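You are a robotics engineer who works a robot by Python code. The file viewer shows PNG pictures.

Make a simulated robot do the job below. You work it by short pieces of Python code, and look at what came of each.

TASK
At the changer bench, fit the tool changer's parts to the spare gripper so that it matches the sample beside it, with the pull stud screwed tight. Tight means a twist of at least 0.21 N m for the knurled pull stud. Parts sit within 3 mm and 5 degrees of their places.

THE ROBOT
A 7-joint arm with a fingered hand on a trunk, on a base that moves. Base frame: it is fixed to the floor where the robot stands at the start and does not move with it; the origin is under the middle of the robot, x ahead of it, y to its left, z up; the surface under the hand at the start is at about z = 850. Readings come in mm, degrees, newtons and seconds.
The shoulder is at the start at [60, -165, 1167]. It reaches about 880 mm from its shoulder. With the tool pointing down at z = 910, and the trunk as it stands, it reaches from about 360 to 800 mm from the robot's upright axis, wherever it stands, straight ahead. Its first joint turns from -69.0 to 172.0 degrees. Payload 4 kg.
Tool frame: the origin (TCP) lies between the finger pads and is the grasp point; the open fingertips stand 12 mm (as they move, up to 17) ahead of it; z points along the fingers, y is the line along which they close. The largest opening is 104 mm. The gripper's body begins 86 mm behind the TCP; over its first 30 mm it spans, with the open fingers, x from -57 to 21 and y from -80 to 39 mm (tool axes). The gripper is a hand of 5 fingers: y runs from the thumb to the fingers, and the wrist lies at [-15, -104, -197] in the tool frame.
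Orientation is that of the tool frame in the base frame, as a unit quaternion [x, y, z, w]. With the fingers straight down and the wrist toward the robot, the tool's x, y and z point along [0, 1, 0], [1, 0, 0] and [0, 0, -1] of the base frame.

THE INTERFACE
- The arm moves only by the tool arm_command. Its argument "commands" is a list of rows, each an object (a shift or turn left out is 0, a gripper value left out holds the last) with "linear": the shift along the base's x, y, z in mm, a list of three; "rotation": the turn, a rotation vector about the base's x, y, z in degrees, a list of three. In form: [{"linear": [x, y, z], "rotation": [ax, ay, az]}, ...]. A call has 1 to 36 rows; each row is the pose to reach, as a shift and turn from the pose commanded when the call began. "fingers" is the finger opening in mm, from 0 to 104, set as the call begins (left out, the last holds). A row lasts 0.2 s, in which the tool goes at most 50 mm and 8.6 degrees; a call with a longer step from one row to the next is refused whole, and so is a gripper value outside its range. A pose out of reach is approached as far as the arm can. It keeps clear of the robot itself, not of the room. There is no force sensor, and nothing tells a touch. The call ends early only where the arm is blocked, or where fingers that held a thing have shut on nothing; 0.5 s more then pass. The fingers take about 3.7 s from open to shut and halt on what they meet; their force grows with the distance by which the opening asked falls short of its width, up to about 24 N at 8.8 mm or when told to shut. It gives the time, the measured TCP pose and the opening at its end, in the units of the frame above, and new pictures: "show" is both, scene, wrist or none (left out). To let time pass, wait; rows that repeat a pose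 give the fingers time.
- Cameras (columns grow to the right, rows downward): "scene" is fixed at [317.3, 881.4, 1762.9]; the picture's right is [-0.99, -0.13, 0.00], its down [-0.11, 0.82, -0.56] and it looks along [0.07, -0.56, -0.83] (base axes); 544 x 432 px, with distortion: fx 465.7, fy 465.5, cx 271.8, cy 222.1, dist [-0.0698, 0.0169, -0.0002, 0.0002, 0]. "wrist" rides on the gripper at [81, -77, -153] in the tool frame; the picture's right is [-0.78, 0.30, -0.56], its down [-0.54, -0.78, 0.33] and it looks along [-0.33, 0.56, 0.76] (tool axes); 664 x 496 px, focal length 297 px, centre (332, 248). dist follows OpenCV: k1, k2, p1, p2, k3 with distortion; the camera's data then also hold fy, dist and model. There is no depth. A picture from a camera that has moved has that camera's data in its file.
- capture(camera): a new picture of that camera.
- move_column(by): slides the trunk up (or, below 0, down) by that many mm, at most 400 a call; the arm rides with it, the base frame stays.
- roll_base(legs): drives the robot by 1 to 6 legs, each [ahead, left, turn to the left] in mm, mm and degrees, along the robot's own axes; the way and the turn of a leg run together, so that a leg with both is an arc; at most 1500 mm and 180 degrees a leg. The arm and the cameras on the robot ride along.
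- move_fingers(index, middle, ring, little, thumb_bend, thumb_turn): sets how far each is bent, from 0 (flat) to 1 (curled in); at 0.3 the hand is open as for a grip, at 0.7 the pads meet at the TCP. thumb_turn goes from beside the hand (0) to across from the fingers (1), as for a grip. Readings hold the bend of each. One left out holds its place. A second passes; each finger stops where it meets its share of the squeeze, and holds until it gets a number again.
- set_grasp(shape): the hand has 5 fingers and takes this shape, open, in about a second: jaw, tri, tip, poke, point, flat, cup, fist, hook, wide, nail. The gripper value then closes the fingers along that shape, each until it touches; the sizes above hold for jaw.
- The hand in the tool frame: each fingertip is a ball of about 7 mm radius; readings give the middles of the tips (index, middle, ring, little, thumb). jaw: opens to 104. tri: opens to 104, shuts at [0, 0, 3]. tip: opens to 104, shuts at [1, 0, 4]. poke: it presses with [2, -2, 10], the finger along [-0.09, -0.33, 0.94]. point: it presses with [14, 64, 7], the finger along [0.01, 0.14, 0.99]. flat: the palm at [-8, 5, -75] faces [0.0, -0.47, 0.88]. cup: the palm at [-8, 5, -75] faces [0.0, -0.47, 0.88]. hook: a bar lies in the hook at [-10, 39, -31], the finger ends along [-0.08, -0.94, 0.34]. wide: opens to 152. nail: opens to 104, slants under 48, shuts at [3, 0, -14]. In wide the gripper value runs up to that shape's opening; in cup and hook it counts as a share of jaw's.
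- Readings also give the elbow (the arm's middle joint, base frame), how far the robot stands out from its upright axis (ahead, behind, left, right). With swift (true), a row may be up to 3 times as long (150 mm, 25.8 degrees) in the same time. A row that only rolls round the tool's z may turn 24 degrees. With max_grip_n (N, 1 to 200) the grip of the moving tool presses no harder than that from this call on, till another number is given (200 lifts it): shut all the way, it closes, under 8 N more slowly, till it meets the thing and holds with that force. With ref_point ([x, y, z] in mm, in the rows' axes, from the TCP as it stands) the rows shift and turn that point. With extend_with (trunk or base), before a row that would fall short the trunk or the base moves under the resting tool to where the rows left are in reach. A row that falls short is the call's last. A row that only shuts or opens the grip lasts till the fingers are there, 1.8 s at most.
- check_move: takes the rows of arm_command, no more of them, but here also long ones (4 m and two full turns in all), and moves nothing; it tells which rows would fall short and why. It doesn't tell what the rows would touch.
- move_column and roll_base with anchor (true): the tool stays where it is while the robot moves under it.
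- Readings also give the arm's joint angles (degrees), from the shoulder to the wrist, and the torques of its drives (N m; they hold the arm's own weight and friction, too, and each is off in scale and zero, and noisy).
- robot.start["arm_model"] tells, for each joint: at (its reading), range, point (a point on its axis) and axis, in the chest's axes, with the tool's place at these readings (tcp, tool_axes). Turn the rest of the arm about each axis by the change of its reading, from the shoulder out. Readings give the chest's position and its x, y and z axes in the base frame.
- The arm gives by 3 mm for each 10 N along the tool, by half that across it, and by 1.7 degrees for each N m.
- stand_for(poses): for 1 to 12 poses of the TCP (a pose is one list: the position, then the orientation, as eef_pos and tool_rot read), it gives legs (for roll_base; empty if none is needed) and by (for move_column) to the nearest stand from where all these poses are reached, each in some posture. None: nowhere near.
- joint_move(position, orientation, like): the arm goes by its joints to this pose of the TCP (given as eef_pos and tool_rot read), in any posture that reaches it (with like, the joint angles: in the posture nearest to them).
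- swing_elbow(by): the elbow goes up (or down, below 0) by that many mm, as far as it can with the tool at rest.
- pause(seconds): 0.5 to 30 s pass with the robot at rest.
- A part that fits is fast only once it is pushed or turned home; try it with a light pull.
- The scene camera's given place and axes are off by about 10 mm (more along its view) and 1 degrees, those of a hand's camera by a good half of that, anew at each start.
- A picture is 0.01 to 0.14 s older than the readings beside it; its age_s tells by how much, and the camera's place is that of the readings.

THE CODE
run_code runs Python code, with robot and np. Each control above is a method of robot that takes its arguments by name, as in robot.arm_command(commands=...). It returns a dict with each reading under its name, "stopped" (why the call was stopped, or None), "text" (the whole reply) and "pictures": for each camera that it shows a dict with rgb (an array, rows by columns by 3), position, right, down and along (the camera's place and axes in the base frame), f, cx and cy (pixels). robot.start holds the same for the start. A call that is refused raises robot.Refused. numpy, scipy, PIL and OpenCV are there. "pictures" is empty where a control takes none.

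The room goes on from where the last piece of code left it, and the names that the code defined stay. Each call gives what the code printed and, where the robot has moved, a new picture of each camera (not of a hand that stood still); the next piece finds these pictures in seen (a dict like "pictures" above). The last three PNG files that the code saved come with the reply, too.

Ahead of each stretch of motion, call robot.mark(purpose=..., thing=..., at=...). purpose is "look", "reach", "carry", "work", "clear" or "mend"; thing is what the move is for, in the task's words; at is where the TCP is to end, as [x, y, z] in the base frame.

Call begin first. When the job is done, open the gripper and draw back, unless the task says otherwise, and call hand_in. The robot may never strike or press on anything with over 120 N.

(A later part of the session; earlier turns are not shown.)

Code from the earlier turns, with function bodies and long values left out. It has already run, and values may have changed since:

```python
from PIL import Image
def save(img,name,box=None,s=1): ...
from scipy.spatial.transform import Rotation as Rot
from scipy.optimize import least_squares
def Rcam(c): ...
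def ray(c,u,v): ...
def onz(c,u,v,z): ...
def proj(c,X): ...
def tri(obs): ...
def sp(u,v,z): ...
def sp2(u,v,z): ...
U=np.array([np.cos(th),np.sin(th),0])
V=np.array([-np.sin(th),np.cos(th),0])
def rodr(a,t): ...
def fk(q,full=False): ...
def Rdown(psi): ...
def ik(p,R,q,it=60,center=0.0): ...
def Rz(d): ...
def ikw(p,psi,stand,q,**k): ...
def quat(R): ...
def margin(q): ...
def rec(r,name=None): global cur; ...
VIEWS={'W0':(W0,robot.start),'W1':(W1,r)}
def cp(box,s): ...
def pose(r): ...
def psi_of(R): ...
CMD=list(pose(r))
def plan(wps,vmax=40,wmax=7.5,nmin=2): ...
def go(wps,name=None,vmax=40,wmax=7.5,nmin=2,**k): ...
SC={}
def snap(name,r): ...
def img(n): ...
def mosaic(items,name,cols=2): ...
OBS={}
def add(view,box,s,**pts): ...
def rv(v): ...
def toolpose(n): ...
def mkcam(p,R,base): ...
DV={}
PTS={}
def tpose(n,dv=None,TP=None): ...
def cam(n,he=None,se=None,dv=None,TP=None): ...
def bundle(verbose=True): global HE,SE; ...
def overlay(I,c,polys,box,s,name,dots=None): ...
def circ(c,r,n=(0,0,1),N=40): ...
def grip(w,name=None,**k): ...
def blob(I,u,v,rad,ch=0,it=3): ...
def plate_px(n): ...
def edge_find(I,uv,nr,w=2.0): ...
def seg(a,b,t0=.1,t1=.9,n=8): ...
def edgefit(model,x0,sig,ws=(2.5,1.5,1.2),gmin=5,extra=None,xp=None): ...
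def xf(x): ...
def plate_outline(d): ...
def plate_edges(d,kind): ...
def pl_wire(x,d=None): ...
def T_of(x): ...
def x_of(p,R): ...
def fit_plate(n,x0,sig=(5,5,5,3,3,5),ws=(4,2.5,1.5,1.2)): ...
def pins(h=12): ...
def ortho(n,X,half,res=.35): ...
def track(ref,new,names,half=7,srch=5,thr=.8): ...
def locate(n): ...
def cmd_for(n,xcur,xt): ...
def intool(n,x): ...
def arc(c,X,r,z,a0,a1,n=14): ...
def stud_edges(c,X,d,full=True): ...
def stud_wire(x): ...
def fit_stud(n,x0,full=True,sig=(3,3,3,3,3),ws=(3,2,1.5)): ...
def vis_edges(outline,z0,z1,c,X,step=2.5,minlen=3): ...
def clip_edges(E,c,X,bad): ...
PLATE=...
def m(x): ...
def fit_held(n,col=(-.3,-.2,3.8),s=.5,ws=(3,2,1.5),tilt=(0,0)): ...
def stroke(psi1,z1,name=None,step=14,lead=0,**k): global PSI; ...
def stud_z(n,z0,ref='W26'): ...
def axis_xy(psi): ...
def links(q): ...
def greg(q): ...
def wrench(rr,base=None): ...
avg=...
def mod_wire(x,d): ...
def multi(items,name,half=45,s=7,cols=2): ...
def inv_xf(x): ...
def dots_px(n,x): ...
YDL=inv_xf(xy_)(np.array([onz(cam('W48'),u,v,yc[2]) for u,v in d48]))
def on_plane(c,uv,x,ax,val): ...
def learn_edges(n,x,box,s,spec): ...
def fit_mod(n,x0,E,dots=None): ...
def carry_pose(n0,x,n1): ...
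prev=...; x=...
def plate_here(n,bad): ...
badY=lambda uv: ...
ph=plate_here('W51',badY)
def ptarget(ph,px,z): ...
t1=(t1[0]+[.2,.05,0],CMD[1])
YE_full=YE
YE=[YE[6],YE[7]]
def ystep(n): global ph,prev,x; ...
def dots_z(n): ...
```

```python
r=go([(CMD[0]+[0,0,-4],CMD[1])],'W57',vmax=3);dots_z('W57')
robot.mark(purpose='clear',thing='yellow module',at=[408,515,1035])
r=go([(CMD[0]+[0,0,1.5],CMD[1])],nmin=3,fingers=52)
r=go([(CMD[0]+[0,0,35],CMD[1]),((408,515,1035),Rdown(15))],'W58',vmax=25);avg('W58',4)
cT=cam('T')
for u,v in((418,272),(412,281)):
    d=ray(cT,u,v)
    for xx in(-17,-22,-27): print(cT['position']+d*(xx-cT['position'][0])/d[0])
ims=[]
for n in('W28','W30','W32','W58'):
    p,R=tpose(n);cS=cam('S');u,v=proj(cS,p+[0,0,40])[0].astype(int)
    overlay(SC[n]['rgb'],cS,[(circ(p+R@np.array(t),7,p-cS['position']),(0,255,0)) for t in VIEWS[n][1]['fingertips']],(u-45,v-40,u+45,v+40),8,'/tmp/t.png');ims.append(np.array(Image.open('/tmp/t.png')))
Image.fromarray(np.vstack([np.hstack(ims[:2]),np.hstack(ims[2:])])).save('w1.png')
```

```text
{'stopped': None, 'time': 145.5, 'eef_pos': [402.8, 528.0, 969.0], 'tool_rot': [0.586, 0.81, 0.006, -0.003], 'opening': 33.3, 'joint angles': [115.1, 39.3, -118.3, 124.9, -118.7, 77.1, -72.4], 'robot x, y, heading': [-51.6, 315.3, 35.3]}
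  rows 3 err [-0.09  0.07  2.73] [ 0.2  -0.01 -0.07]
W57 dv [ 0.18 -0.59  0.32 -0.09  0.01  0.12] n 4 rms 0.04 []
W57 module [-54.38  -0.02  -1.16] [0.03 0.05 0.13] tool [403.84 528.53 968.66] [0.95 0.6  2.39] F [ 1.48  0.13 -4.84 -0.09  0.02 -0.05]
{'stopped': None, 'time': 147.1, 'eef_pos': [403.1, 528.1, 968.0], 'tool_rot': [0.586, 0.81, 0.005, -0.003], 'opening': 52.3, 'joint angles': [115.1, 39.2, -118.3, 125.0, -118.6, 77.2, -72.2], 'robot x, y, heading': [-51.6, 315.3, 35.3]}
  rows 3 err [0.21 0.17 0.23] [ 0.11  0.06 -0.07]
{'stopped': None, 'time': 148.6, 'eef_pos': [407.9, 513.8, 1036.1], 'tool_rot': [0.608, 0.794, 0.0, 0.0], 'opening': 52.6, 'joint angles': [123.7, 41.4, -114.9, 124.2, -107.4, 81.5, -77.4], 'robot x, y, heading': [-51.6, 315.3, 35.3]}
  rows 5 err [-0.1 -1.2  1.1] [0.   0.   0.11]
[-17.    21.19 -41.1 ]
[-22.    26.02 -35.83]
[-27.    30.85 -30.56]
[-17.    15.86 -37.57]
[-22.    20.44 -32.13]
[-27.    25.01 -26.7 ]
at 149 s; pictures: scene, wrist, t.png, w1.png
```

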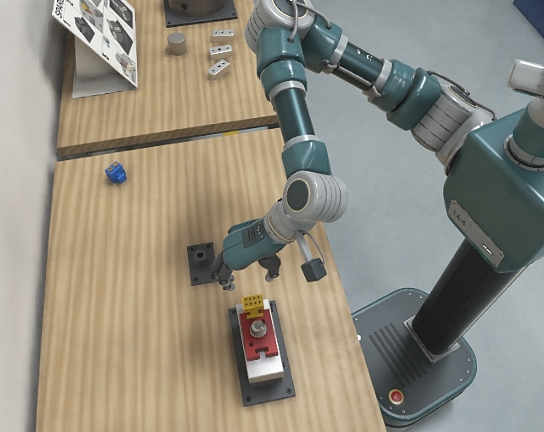

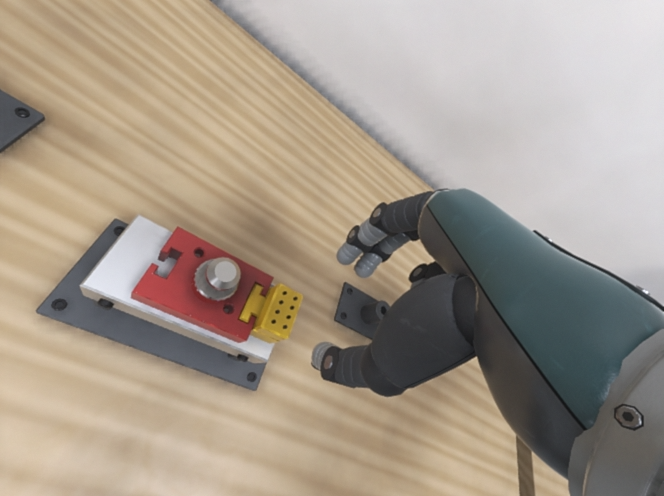

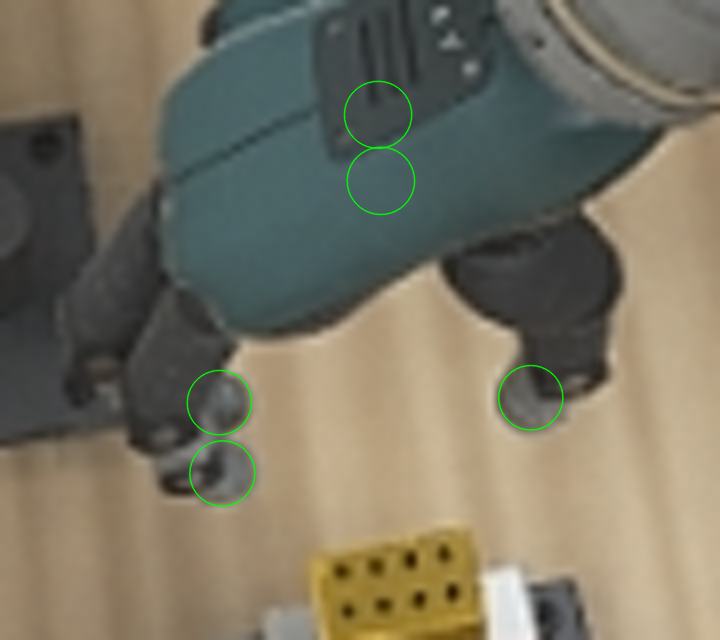

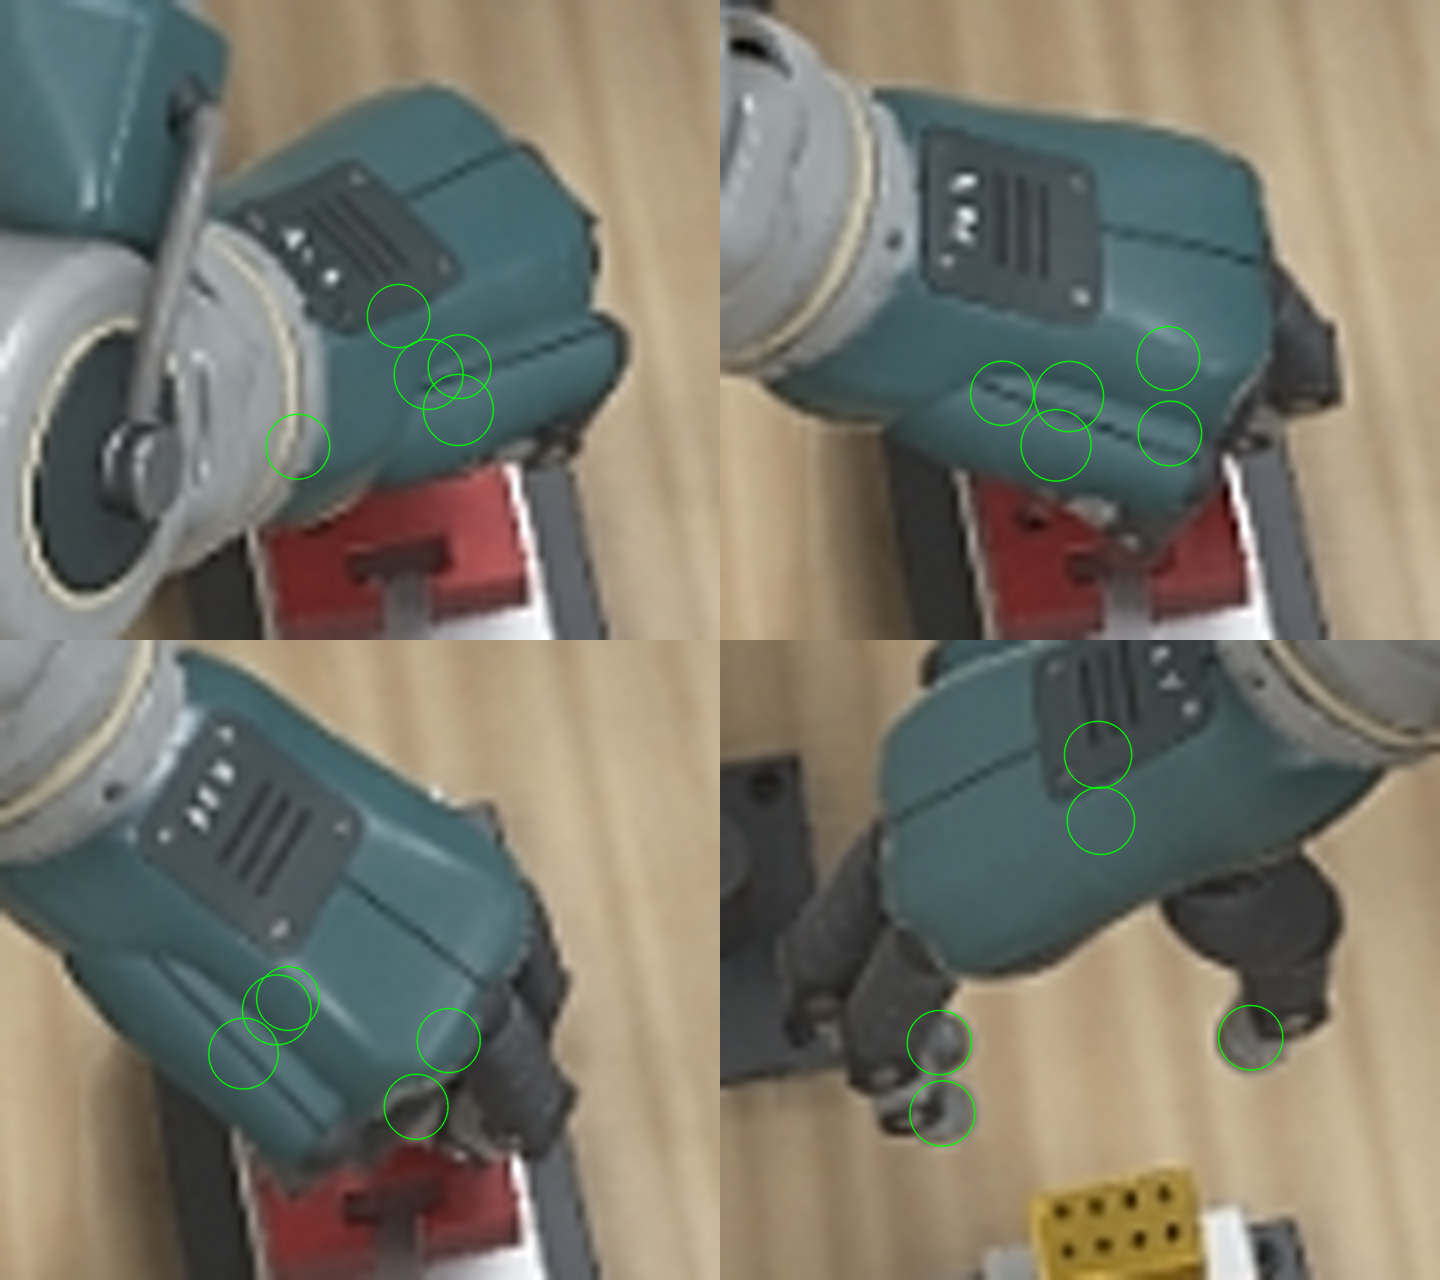

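```python
bc=(PTS['b1']+PTS['b2'])/2;d=PTS['b1']-PTS['b2'];bh=np.degrees(np.arctan2(d[1],d[0]))+90;print(bc,bh,np.linalg.norm(d))
BM=np.array([12,18.6,21,11.7,17.8,39.3,4.2,17.6,25,10.4]);xb=np.r_[bc[:2],850.5,0,0,bh]
multi([(n,[(p_,(255,255,0) if k<2 else (0,255,0)) for k,(p_,_) in enumerate(mod_wire(xb,BM))],xf(xb)([5,0,22])) for n in('W3','W11','W4','W44')],'w1.png',half=50,s=7)
for uv in((418,125),(483,133)):
    dd=ray(cS,*uv)
    for yy in(70,100,130): print(uv,cS['position']+dd*(yy-cS['position'][1])/dd[1])
BT=xf(PLATE)([54.4,0,0]);print(BT)
for h in (18.6,35.3):
  for u0 in (150,190,230):
    for v0 in (180,250,315):
        st=list((u0*U+v0*V)[:2])+[h,1166];out=[];q=np.array(cur['joint angles'])
        for name,p,psi in [('mid',(600,350,1000),-50),('blue hi',(*bc[:2],930),bh-270),('blue',(*bc[:2],885),bh-270),('mid',(600,400,1000),-50),('slot',(*BT[:2],1000),18.5)]:
            q,e,er=ikw(p,psi,st,q,center=0.2,it=30)
            if name!='mid':out.append(f"{name} m{margin(q):.0f} e{e:.0f} q2 {q[1]:.0f} q4 {q[3]:.0f} q6 {q[5]:.0f}")
        print(h,u0,v0,' | '.join(out))
print(robot.stand_for(poses=[[*bc[:2],885]+quat(Rdown(bh-270)),[*bc[:2],930]+quat(Rdown(bh-270)),[*BT[:2],970]+quat(Rdown(18.5)),[*BT[:2],1010]+quat(Rdown(18.5))])['text'])
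```

```text
[811.23 180.84 889.48] 151.08087698437018 18.288370599243468
(418, 125) [  93.19   70.   1009.86]
(418, 125) [ 101.59  100.   1038.  ]
(418, 125) [ 109.98  130.   1066.14]
(483, 133) [ -55.35   70.   1004.91]
(483, 133) [ -41.39  100.   1033.23]
(483, 133) [ -27.43  130.   1061.56]
[368.18 631.59 936.36]
18.6 150 180 blue hi m3 e21 q2 4 q4 5 q6 112 | blue m3 e24 q2 4 q4 5 q6 108 | slot m0 e148 q2 -23 q4 2 q6 115
18.6 150 250 blue hi m6 e28 q2 15 q4 17 q6 109 | blue m9 e32 q2 15 q4 17 q6 106 | slot m12 e0 q2 -11 q4 101 q6 82
18.6 150 315 blue hi m9 e38 q2 20 q4 17 q6 106 | blue m11 e41 q2 20 q4 17 q6 104 | slot m22 e0 q2 -1 q4 113 q6 81
18.6 190 180 blue hi m3 e0 q2 15 q4 30 q6 112 | blue m5 e0 q2 14 q4 26 q6 110 | slot m0 e6 q2 -23 q4 91 q6 85
18.6 190 250 blue hi m4 e0 q2 19 q4 24 q6 111 | blue m7 e0 q2 17 q4 19 q6 108 | slot m10 e0 q2 -13 q4 106 q6 83
18.6 190 315 blue hi m4 e4 q2 16 q4 6 q6 107 | blue m0 e8 q2 14 q4 2 q6 103 | slot m0 e510 q2 -23 q4 2 q6 115
18.6 230 180 blue hi m5 e0 q2 25 q4 53 q6 110 | blue m8 e0 q2 25 q4 51 q6 107 | slot m0 e25 q2 -23 q4 94 q6 86
18.6 230 250 blue hi m6 e0 q2 31 q4 50 q6 109 | blue m8 e0 q2 30 q4 48 q6 107 | slot m7 e0 q2 -16 q4 110 q6 83
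18.6 230 315 blue hi m7 e0 q2 34 q4 44 q6 108 | blue m10 e0 q2 33 q4 41 q6 105 | slot m16 e0 q2 -7 q4 122 q6 82
35.3 150 180 blue hi m3 e0 q2 36 q4 33 q6 112 | blue m6 e0 q2 34 q4 30 q6 109 | slot m18 e0 q2 -5 q4 96 q6 85
35.3 150 250 blue hi m5 e0 q2 38 q4 25 q6 110 | blue m8 e0 q2 36 q4 20 q6 107 | slot m28 e0 q2 5 q4 111 q6 84
35.3 150 315 blue hi m2 e5 q2 34 q4 4 q6 106 | blue m2 e8 q2 34 q4 4 q6 103 | slot m0 e394 q2 -23 q4 2 q6 115
35.3 190 180 blue hi m4 e0 q2 45 q4 55 q6 111 | blue m7 e0 q2 45 q4 53 q6 108 | slot m15 e0 q2 -8 q4 100 q6 86
35.3 190 250 blue hi m4 e0 q2 50 q4 51 q6 111 | blue m8 e0 q2 50 q4 49 q6 107 | slot m24 e0 q2 1 q4 115 q6 85
35.3 190 315 blue hi m6 e0 q2 53 q4 43 q6 109 | blue m10 e0 q2 52 q4 40 q6 105 | slot m17 e0 q2 11 q4 127 q6 85
35.3 230 180 blue hi m4 e0 q2 52 q4 70 q6 111 | blue m7 e0 q2 52 q4 68 q6 108 | slot m11 e0 q2 -12 q4 103 q6 87
35.3 230 250 blue hi m4 e0 q2 58 q4 66 q6 111 | blue m7 e0 q2 58 q4 65 q6 108 | slot m20 e0 q2 -3 q4 118 q6 85
35.3 230 315 blue hi m4 e0 q2 62 q4 60 q6 111 | blue m8 e0 q2 61 q4 59 q6 107 | slot m14 e0 q2 6 q4 130 q6 85
legs: [[225.0, -150.0, 0.0]]
by: 0.0
at 149 s; pictures: scene, wrist, t.png, w1.png
```

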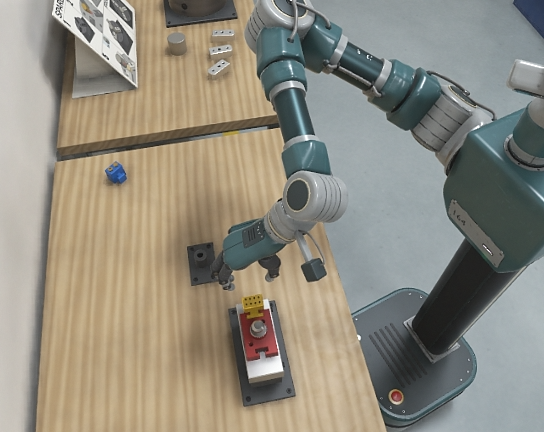

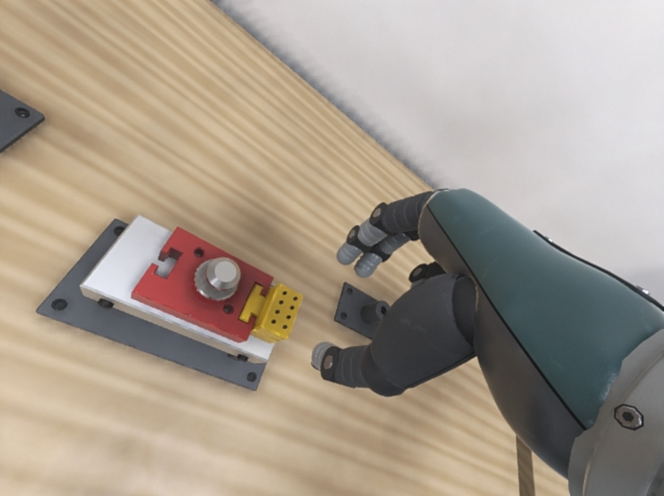

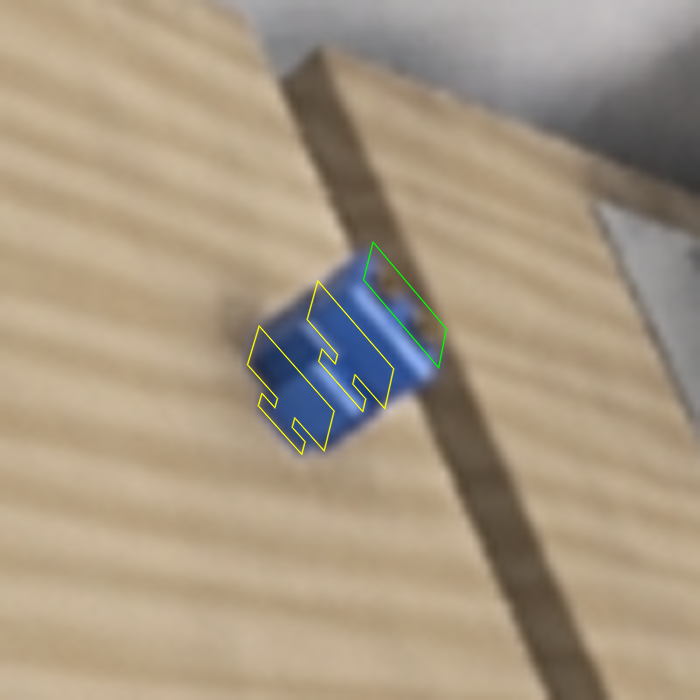

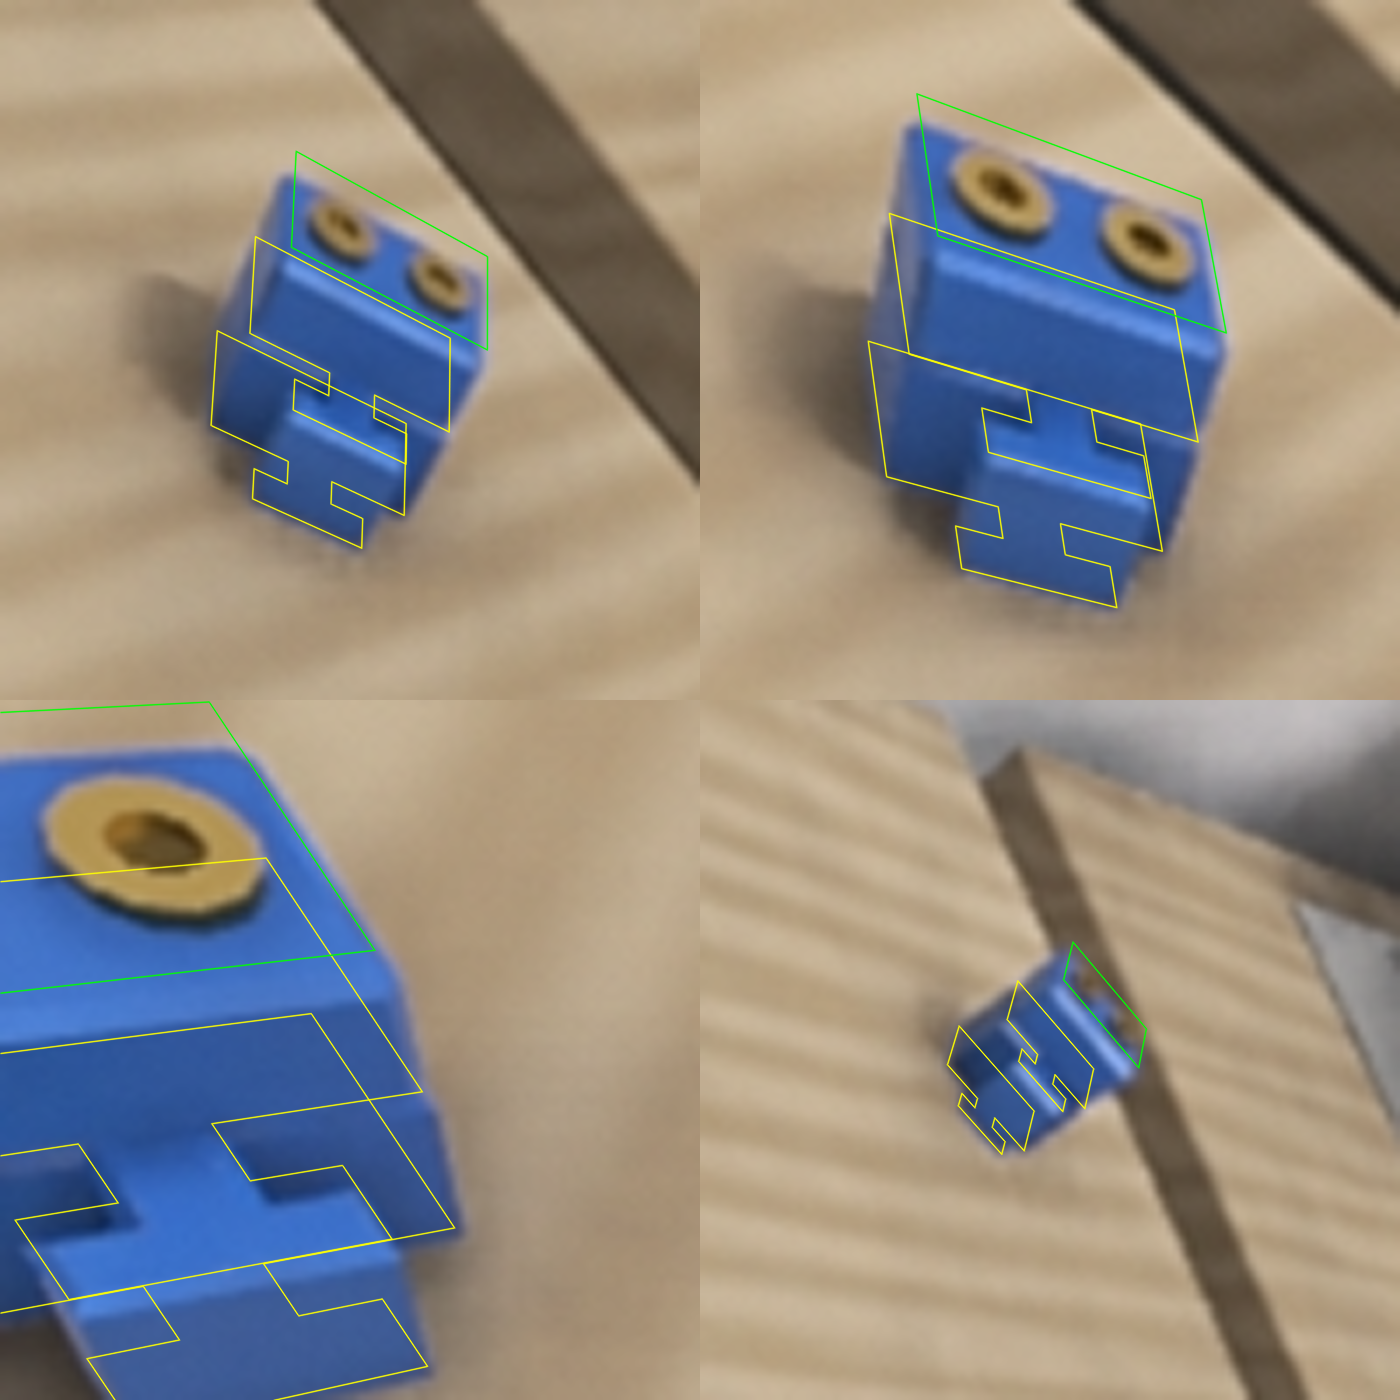

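```python
robot.mark(purpose='reach',thing='blue module',at=[811.2,180.8,884])
p_before,R_before=pose(cur)
r=rec(robot.roll_base(legs=[[130,-85,0]]));print(r['stopped'],r['chest position'],r['chest axes'])
CMD[:]=pose(r)
Rb=Rdown(bh-270)
wps=[((690,350,990),Rdown(-52)),((bc[0],bc[1],925),Rb)]
ck=robot.check_move(commands=plan(wps+[((bc[0],bc[1],884),Rb)],35,8))['text'];print(ck)
if ck.startswith('every') and not r['stopped']:
    r=go(wps,'W59',vmax=35,wmax=8,fingers=55);avg('W59',4)
    overlay(img('W59'),cam('W59'),[(p_,(255,255,0) if k<2 else (0,255,0)) for k,(p_,_) in enumerate(mod_wire(xb,BM))],(250,240,390,380),8,'w1.png')
```

```text
{'stopped': None, 'time': 150.5, 'eef_pos': [564.8, 518.7, 1033.4], 'tool_rot': [0.608, 0.794, 0.0, -0.001], 'opening': 52.6, 'joint angles': [123.5, 41.4, -114.9, 124.1, -107.4, 81.4, -77.4], 'robot x, y, heading': [101.0, 318.9, 35.3]}
None [106.2, 319.1, 1164.9] [[0.8174, 0.5761, -0.0027], [-0.576, 0.8174, 0.0026], [0.0037, -0.0005, 1.0]]
every row is in reach
fingertips at the last pose, as now bent (base frame): [[803.0, 148.0, 881.0], [788.0, 156.0, 881.0], [793.0, 199.0, 940.0], [783.0, 205.0, 947.0], [829.0, 211.0, 882.0]]
{'stopped': None, 'time': 155.2, 'eef_pos': [812.2, 181.5, 924.3], 'tool_rot': [0.968, -0.252, 0.001, 0.001], 'opening': 54.2, 'joint angles': [103.2, 52.5, -126.0, 55.3, -86.1, 107.0, -28.6], 'robot x, y, heading': [101.5, 318.9, 35.3]}
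  rows 19 err [ 0.97  0.66 -0.7 ] [-0.14 -0.08 -0.26]
at 155 s; pictures: scene, wrist, w1.png
```

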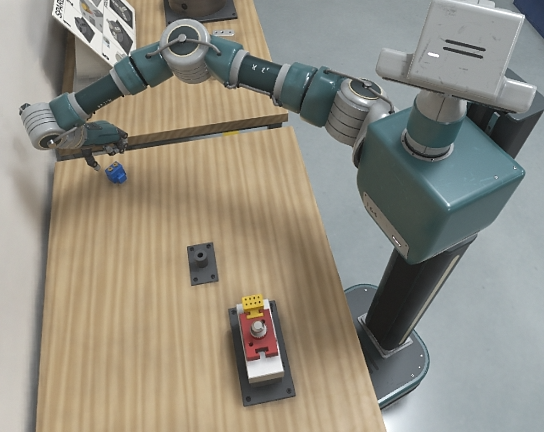

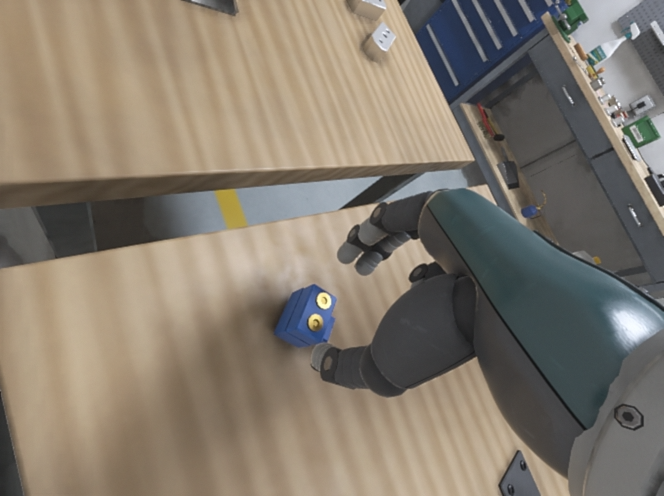

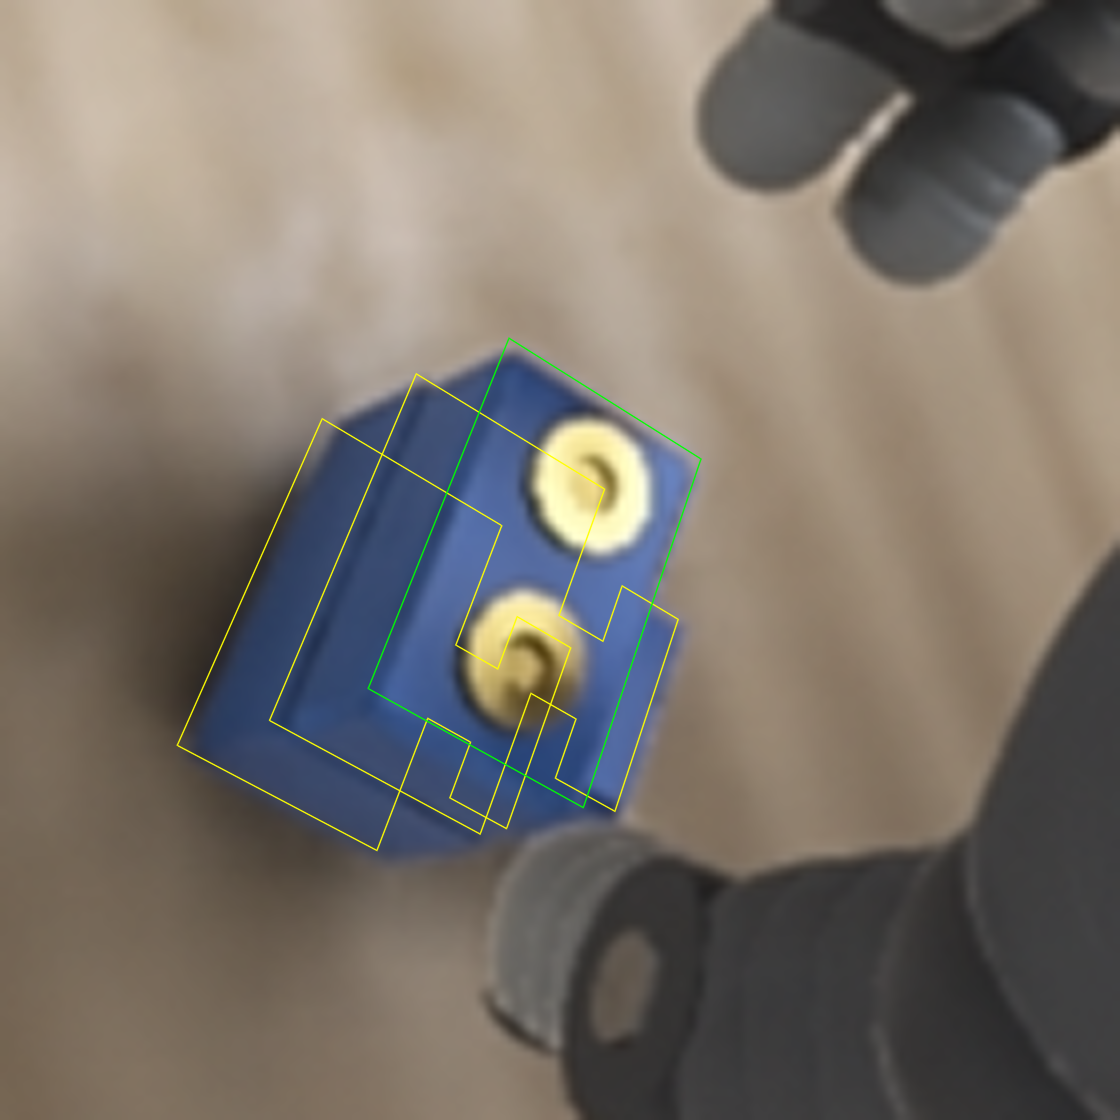

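```python
add('W59',(250,240),8,b1=(526,660),b2=(593,484))
e1,e2=[onz(cam('W59'),*OBS[('W59',k)],bc[2]) for k in('b1','b2')];d=e1-e2;print((e1+e2)/2-bc,np.degrees(np.arctan2(d[1],d[0]))+90,np.linalg.norm(d))
locate('W59');err=tpose('W59')[0]-CMD[0];print(err)
tp=np.r_[bc[:2],884]-.3*Rb[:,1]
r=go([(tp-err+[0,0,18],Rb),(tp-err,Rb)],'W60',vmax=15);avg('W60',6)
track('W59','W60',['b1','b2'],half=7,thr=.6);locate('W60');off=Rb.T@(tpose('W60')[0]-tp);print('off in tool',off,np.degrees(Rot.from_matrix(tpose('W60')[1]@Rb.T).as_rotvec()))
def bwire(x): return [(p_,(255,255,0) if k<2 else (0,255,0)) for k,(p_,_) in enumerate(mod_wire(x,BM))]
BM[5]=37.6
overlay(img('W60'),cam('W60'),bwire(xb),(270,235,410,375),8,'w1.png')
if abs(off[0])<1.3 and abs(off).max()<2 and not r['stopped']:
    r=grip(28.5,'W61')
    robot.mark(purpose='carry',thing='blue module into the narrow slot',at=[368.2,631.6,969])
    r=go([(CMD[0]+[0,0,10],CMD[1])],'W62',vmax=4);print(r['fingertips'])
    mosaic([('W61',(270,235),140,140,5),('W62',(270,235),140,140,5)],'w2.png')
```

```text
[-1.79  0.3   0.  ] 150.2165736604059 18.1734409388257
W59 dv [ 1.55 -0.33 -0.3   0.   -0.02  0.03] n 2 rms 0.16 []
[ 2.77  0.07 -0.75]
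{'stopped': None, 'time': 156.7, 'eef_pos': [808.5, 182.2, 885.7], 'tool_rot': [0.968, -0.252, 0.0, 0.001], 'opening': 54.2, 'joint angles': [98.7, 52.1, -125.5, 54.9, -85.6, 103.2, -27.2], 'robot x, y, heading': [101.5, 318.9, 35.3]}
  rows 5 err [-0.11  1.17  0.95] [-0.11  0.03 -0.26]
  skip b1 0.35
W60 dv [ 2.83 -0.71 -0.71  0.    0.    0.  ] n 1 rms 0.03 []
off in tool [-0.99 -0.3  -1.2 ] [-0.2  -0.04 -0.22]
{'stopped': None, 'time': 158.0, 'eef_pos': [808.8, 182.0, 886.0], 'tool_rot': [0.968, -0.252, 0.0, 0.0], 'opening': 32.5, 'joint angles': [98.6, 52.0, -125.5, 54.7, -85.6, 103.1, -27.4], 'robot x, y, heading': [101.5, 318.9, 35.3]}
[[8.7, 24.1, 3.7], [-7.4, 24.2, 3.5], [-24.2, -7.7, -60.6], [-36.4, -8.1, -67.4], [-0.2, -23.5, 2.9]] [0.58, 0.57, 0.99, 1.0, 0.57, 1.0]
{'stopped': None, 'time': 159.5, 'eef_pos': [810.0, 180.3, 896.8], 'tool_rot': [0.968, -0.252, 0.0, 0.0], 'opening': 33.5, 'joint angles': [100.9, 52.0, -127.9, 55.2, -84.4, 103.3, -27.6], 'robot x, y, heading': [101.5, 318.9, 35.3]}
  rows 5 err [ 1.39 -0.73  2.05] [ 0.    0.   -0.26]
[[8.7, 24.1, 3.7], [-7.4, 24.2, 3.5], [-24.3, -4.6, -66.2], [-37.3, -6.1, -69.9], [-0.3, -23.4, 2.6]]
at 159 s; pictures: scene, wrist, w1.png, w2.png
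```

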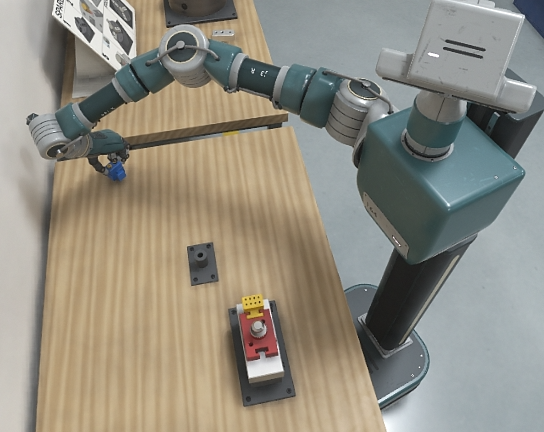

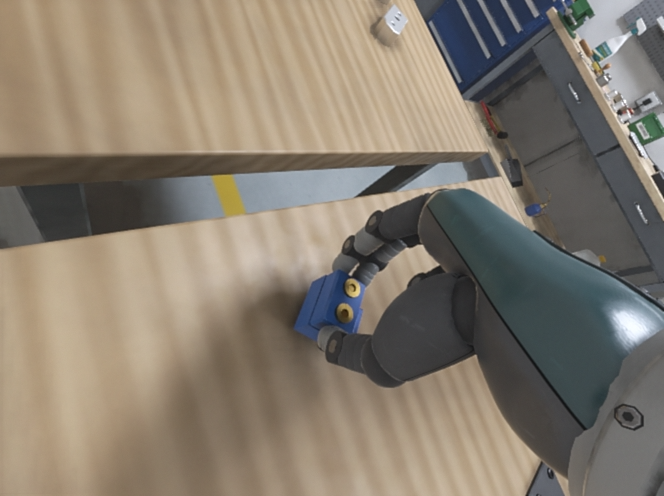

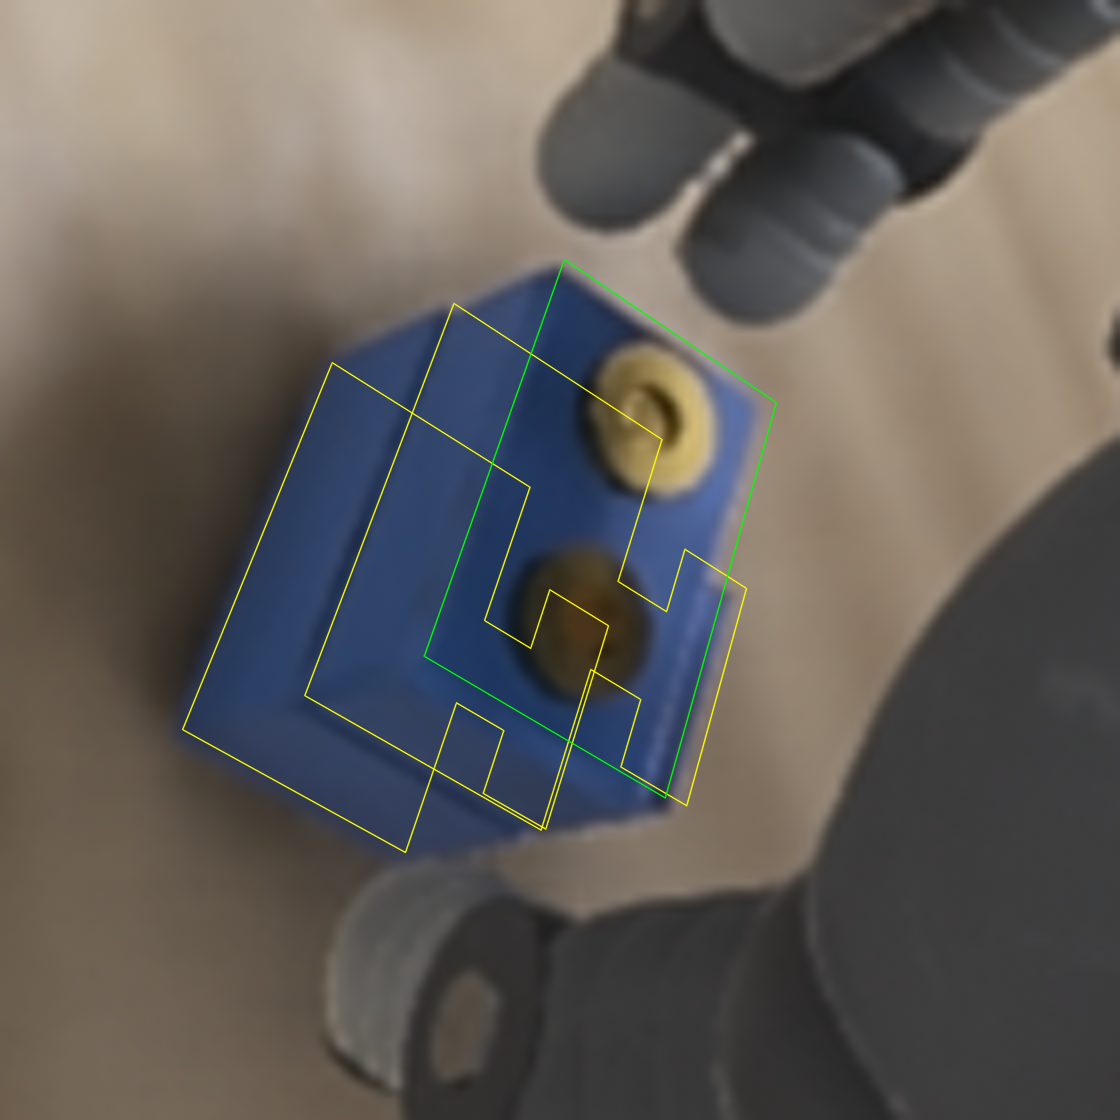

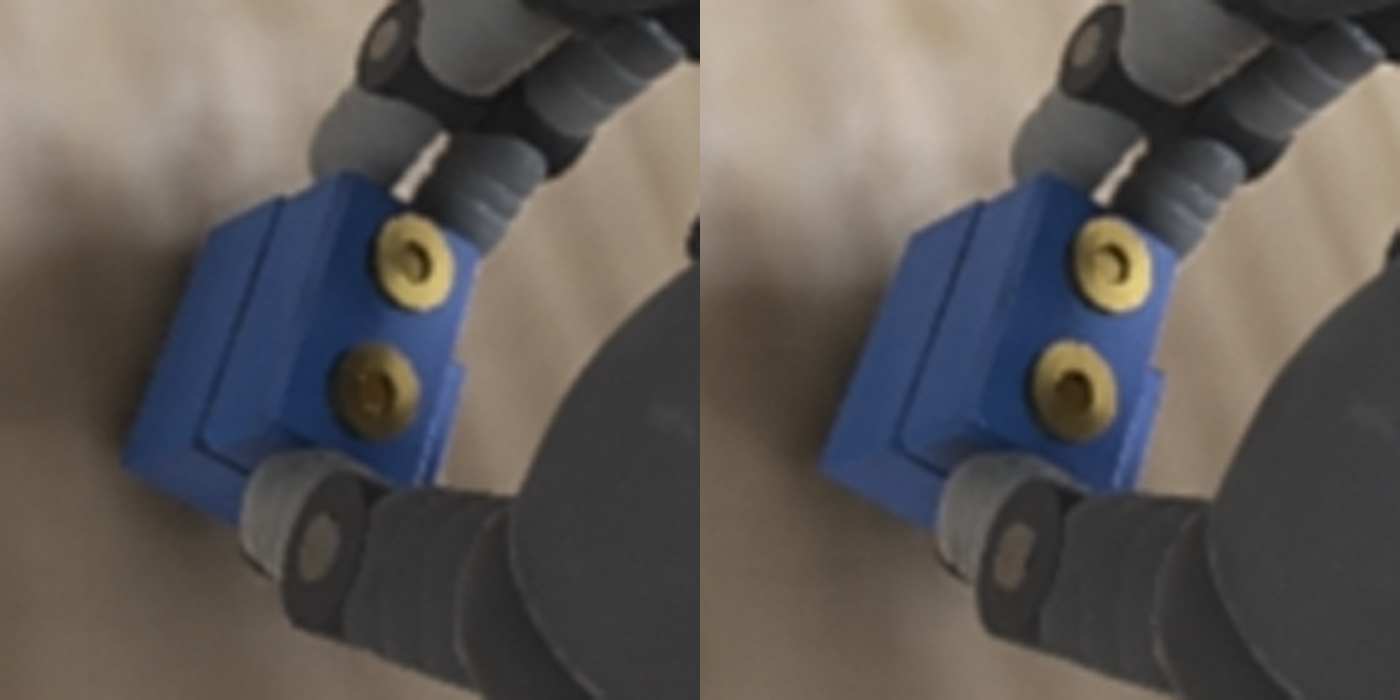

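```python
wps=[((770,245,955),Rdown(-100)),((560,520,1008),Rdown(-25)),((430,640,1008),Rdown(8)),((BT[0]-1.5,BT[1]+.5,1002),Rdown(18.5))]
ck=robot.check_move(commands=plan(wps,30,7))['text'];print(ck)
if ck.startswith('every'):
    r=go(wps,'W63',vmax=30,wmax=7);print(r['fingertips']);avg('W63',6)
    overlay(img('W63'),cam('W63'),pl_wire(PLATE)[:1],(220,230,420,410),6,'w1.png')
```

```text
every row is in reach
fingertips at the last pose, as now bent (base frame): [[387.0, 648.0, 999.0], [392.0, 632.0, 1000.0], [370.0, 606.0, 1069.0], [373.0, 595.0, 1073.0], [344.0, 624.0, 1000.0]]
{'stopped': None, 'time': 165.5, 'eef_pos': [368.6, 632.7, 1004.3], 'tool_rot': [0.585, 0.811, 0.001, 0.001], 'opening': 33.0, 'joint angles': [116.5, 4.5, -103.1, 119.6, -100.7, 91.9, -49.6], 'robot x, y, heading': [101.5, 318.9, 35.3]}
  rows 25 err [1.92 0.61 2.3 ] [ 0.03 -0.16 -0.11]
[[8.7, 24.1, 3.7], [-9.3, 23.1, 4.2], [-24.3, -4.6, -66.2], [-37.3, -6.1, -69.9], [-0.3, -23.4, 2.6]]
at 166 s; pictures: scene, wrist, w1.png
```

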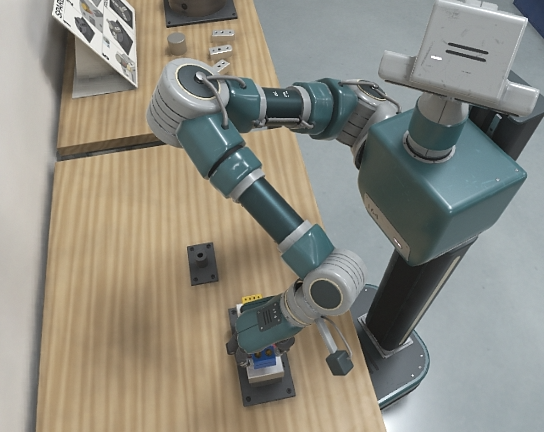

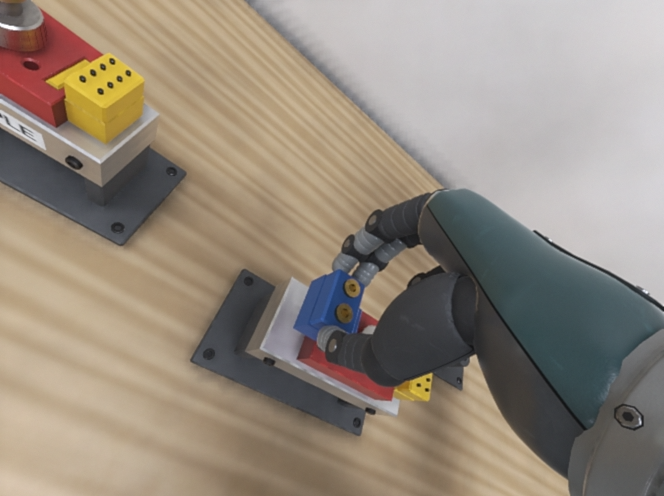

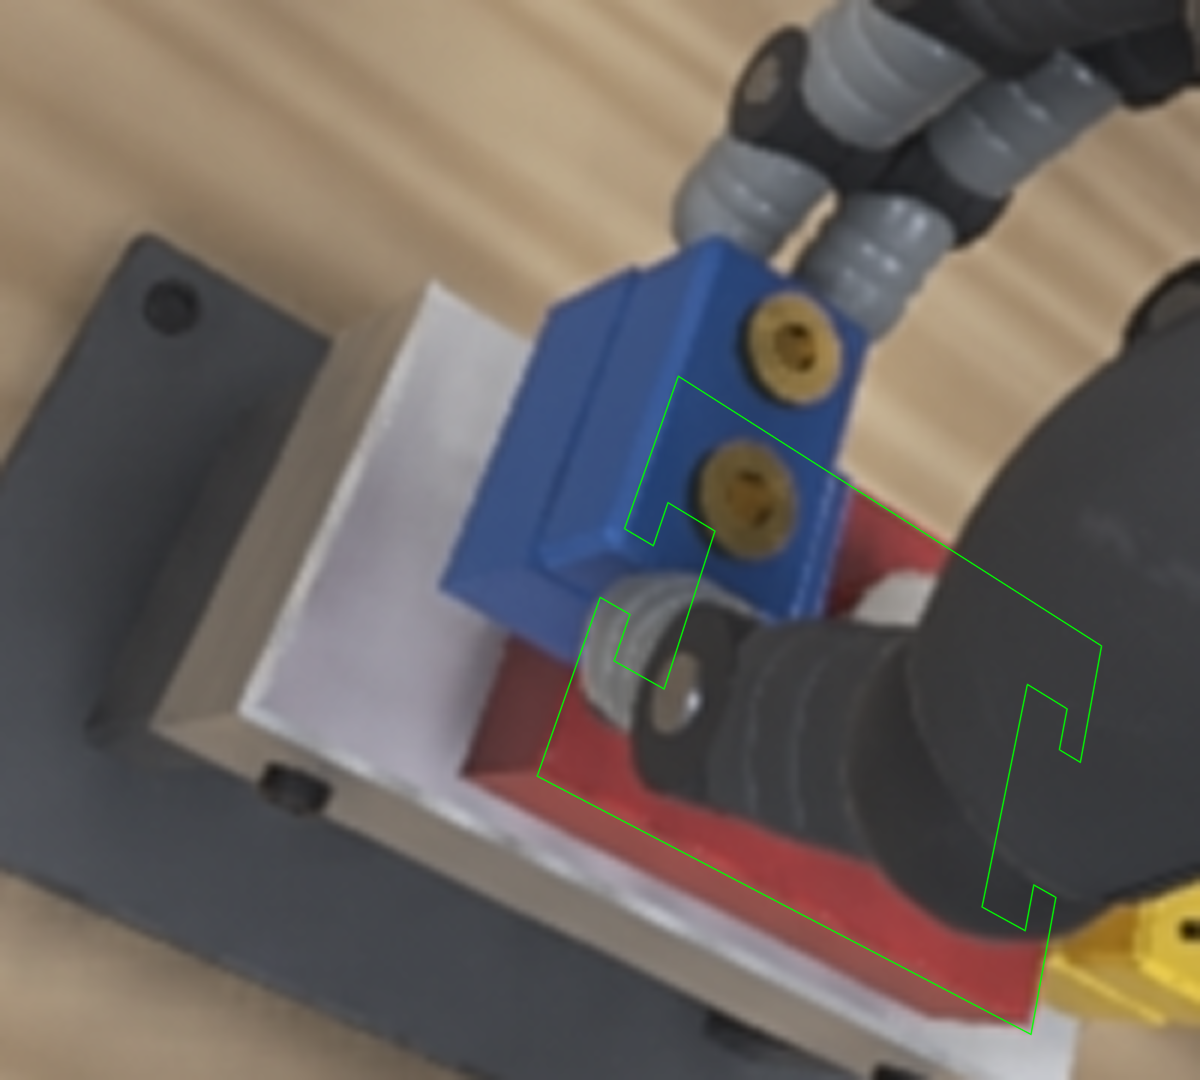

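```python
hp=bc[2]-850.5
def ports(c,X,s=9.1,rr=6.3):
    return [arc(c,lambda P_,y=y:X(np.asarray(P_,float)+[0,y,0]),rr,hp,-175,175,28) for y in(-s,s)]
for n in('W59','W60'):
    DV[n]=np.zeros(6);c=cam(n)
    y,sd=edgefit(lambda y:[(img(n),c,ports(c,xf(np.r_[y[:2],850.5,0,0,y[2]]),y[3],y[4]))],np.r_[bc[:2]-[2,-.4],bh,9.1,6.3],np.array([3,3,3,1,1.]),ws=(3,2,1.2));print(n,y,sd,tpose(n)[0])
    DV[n]=np.r_[bc[:2]-y[:2],0,0,0,0]
PS=y[3:]
BE=learn_edges('W60',xb,(270,235),8,[((322,375),(185,705),0,-12,20),((200,752),(330,822),1,19,7),((350,343),(435,308),0,-12,5),((478,298),(545,270),0,-11.5,4),((750,425),(710,560),0,11.5,8),((726,610),(685,745),0,25,6)])
for e in BE: print(e[0],e[-1])
for e in YE_full: print('y',e[0],e[-1])
c=cam('W60')
for k,z in((0,852),(4,886),(1,852)):
    A=[onz(c,*uv,z) for uv in proj(c,xf(xb)(BE[k][[0,-1]]))];d=A[1]-A[0];print(np.degrees(np.arctan2(d[1],d[0])))
B59=learn_edges('W59',xb,(250,240),8,[((320,450),(198,725),0,-12,20)]);c=cam('W59');A=[onz(c,*uv,852) for uv in proj(c,xf(xb)(B59[0][[0,-1]]))];d=A[1]-A[0];print(np.degrees(np.arctan2(d[1],d[0])),B59[0][[0,-1]])
```

```text
edge rms 0.21 med 0.11 56 / 56
W59 [809.31 181.23 150.25   9.03   6.14] [0.05 0.05 0.34 0.04 0.03] [812.45 181.25 924.55]
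edge rms 0.46 med 0.25 53 / 56
W60 [808.41 181.52 148.02   9.55   6.21] [0.07 0.06 0.4  0.06 0.04] [807.83 182.55 885.91]
[-12.    17.49  -0.39] [-12.   -16.06  -1.09]
[  39.03   19.   -117.26] [  61.59   19.   -117.43]
[-12.    18.99   4.21] [-12.    18.64  18.85]
[-11.5   18.23  25.09] [-11.5  17.7  35.4]
[11.5  15.8  36.39] [11.5   3.11 35.63]
[25.    8.6  19.48] [25.   -4.54 19.14]
y [ 25.   -12.47   3.35] [25.   12.88  3.34]
y [ 25.   -14.66   5.62] [ 25.   -14.97  18.75]
y [-14.49 -15.   -79.76] [-14.74 -15.   -67.13]
y [ -6.16 -15.   -81.66] [-11.18 -15.   -82.22]
y [12.   12.75  3.03] [12.   16.88  2.68]
y [ -37.09  -19.   -109.37] [ -54.21  -19.   -109.31]
y [-11.5  -15.85  38.82] [-11.5   13.17  38.76]
y [ 12.   -17.48  27.68] [ 12.   -17.42  37.87]
y [ 22.98 -15.94  21.  ] [ 19.12 -15.91  21.  ]
60.612900738136474
58.92923021176247
150.9399359465379
60.221759113174215 [[-12.    15.23  -0.83]
 [-12.   -15.88  -2.2 ]]
at 166 s; pictures: none, as the robot has not moved
```

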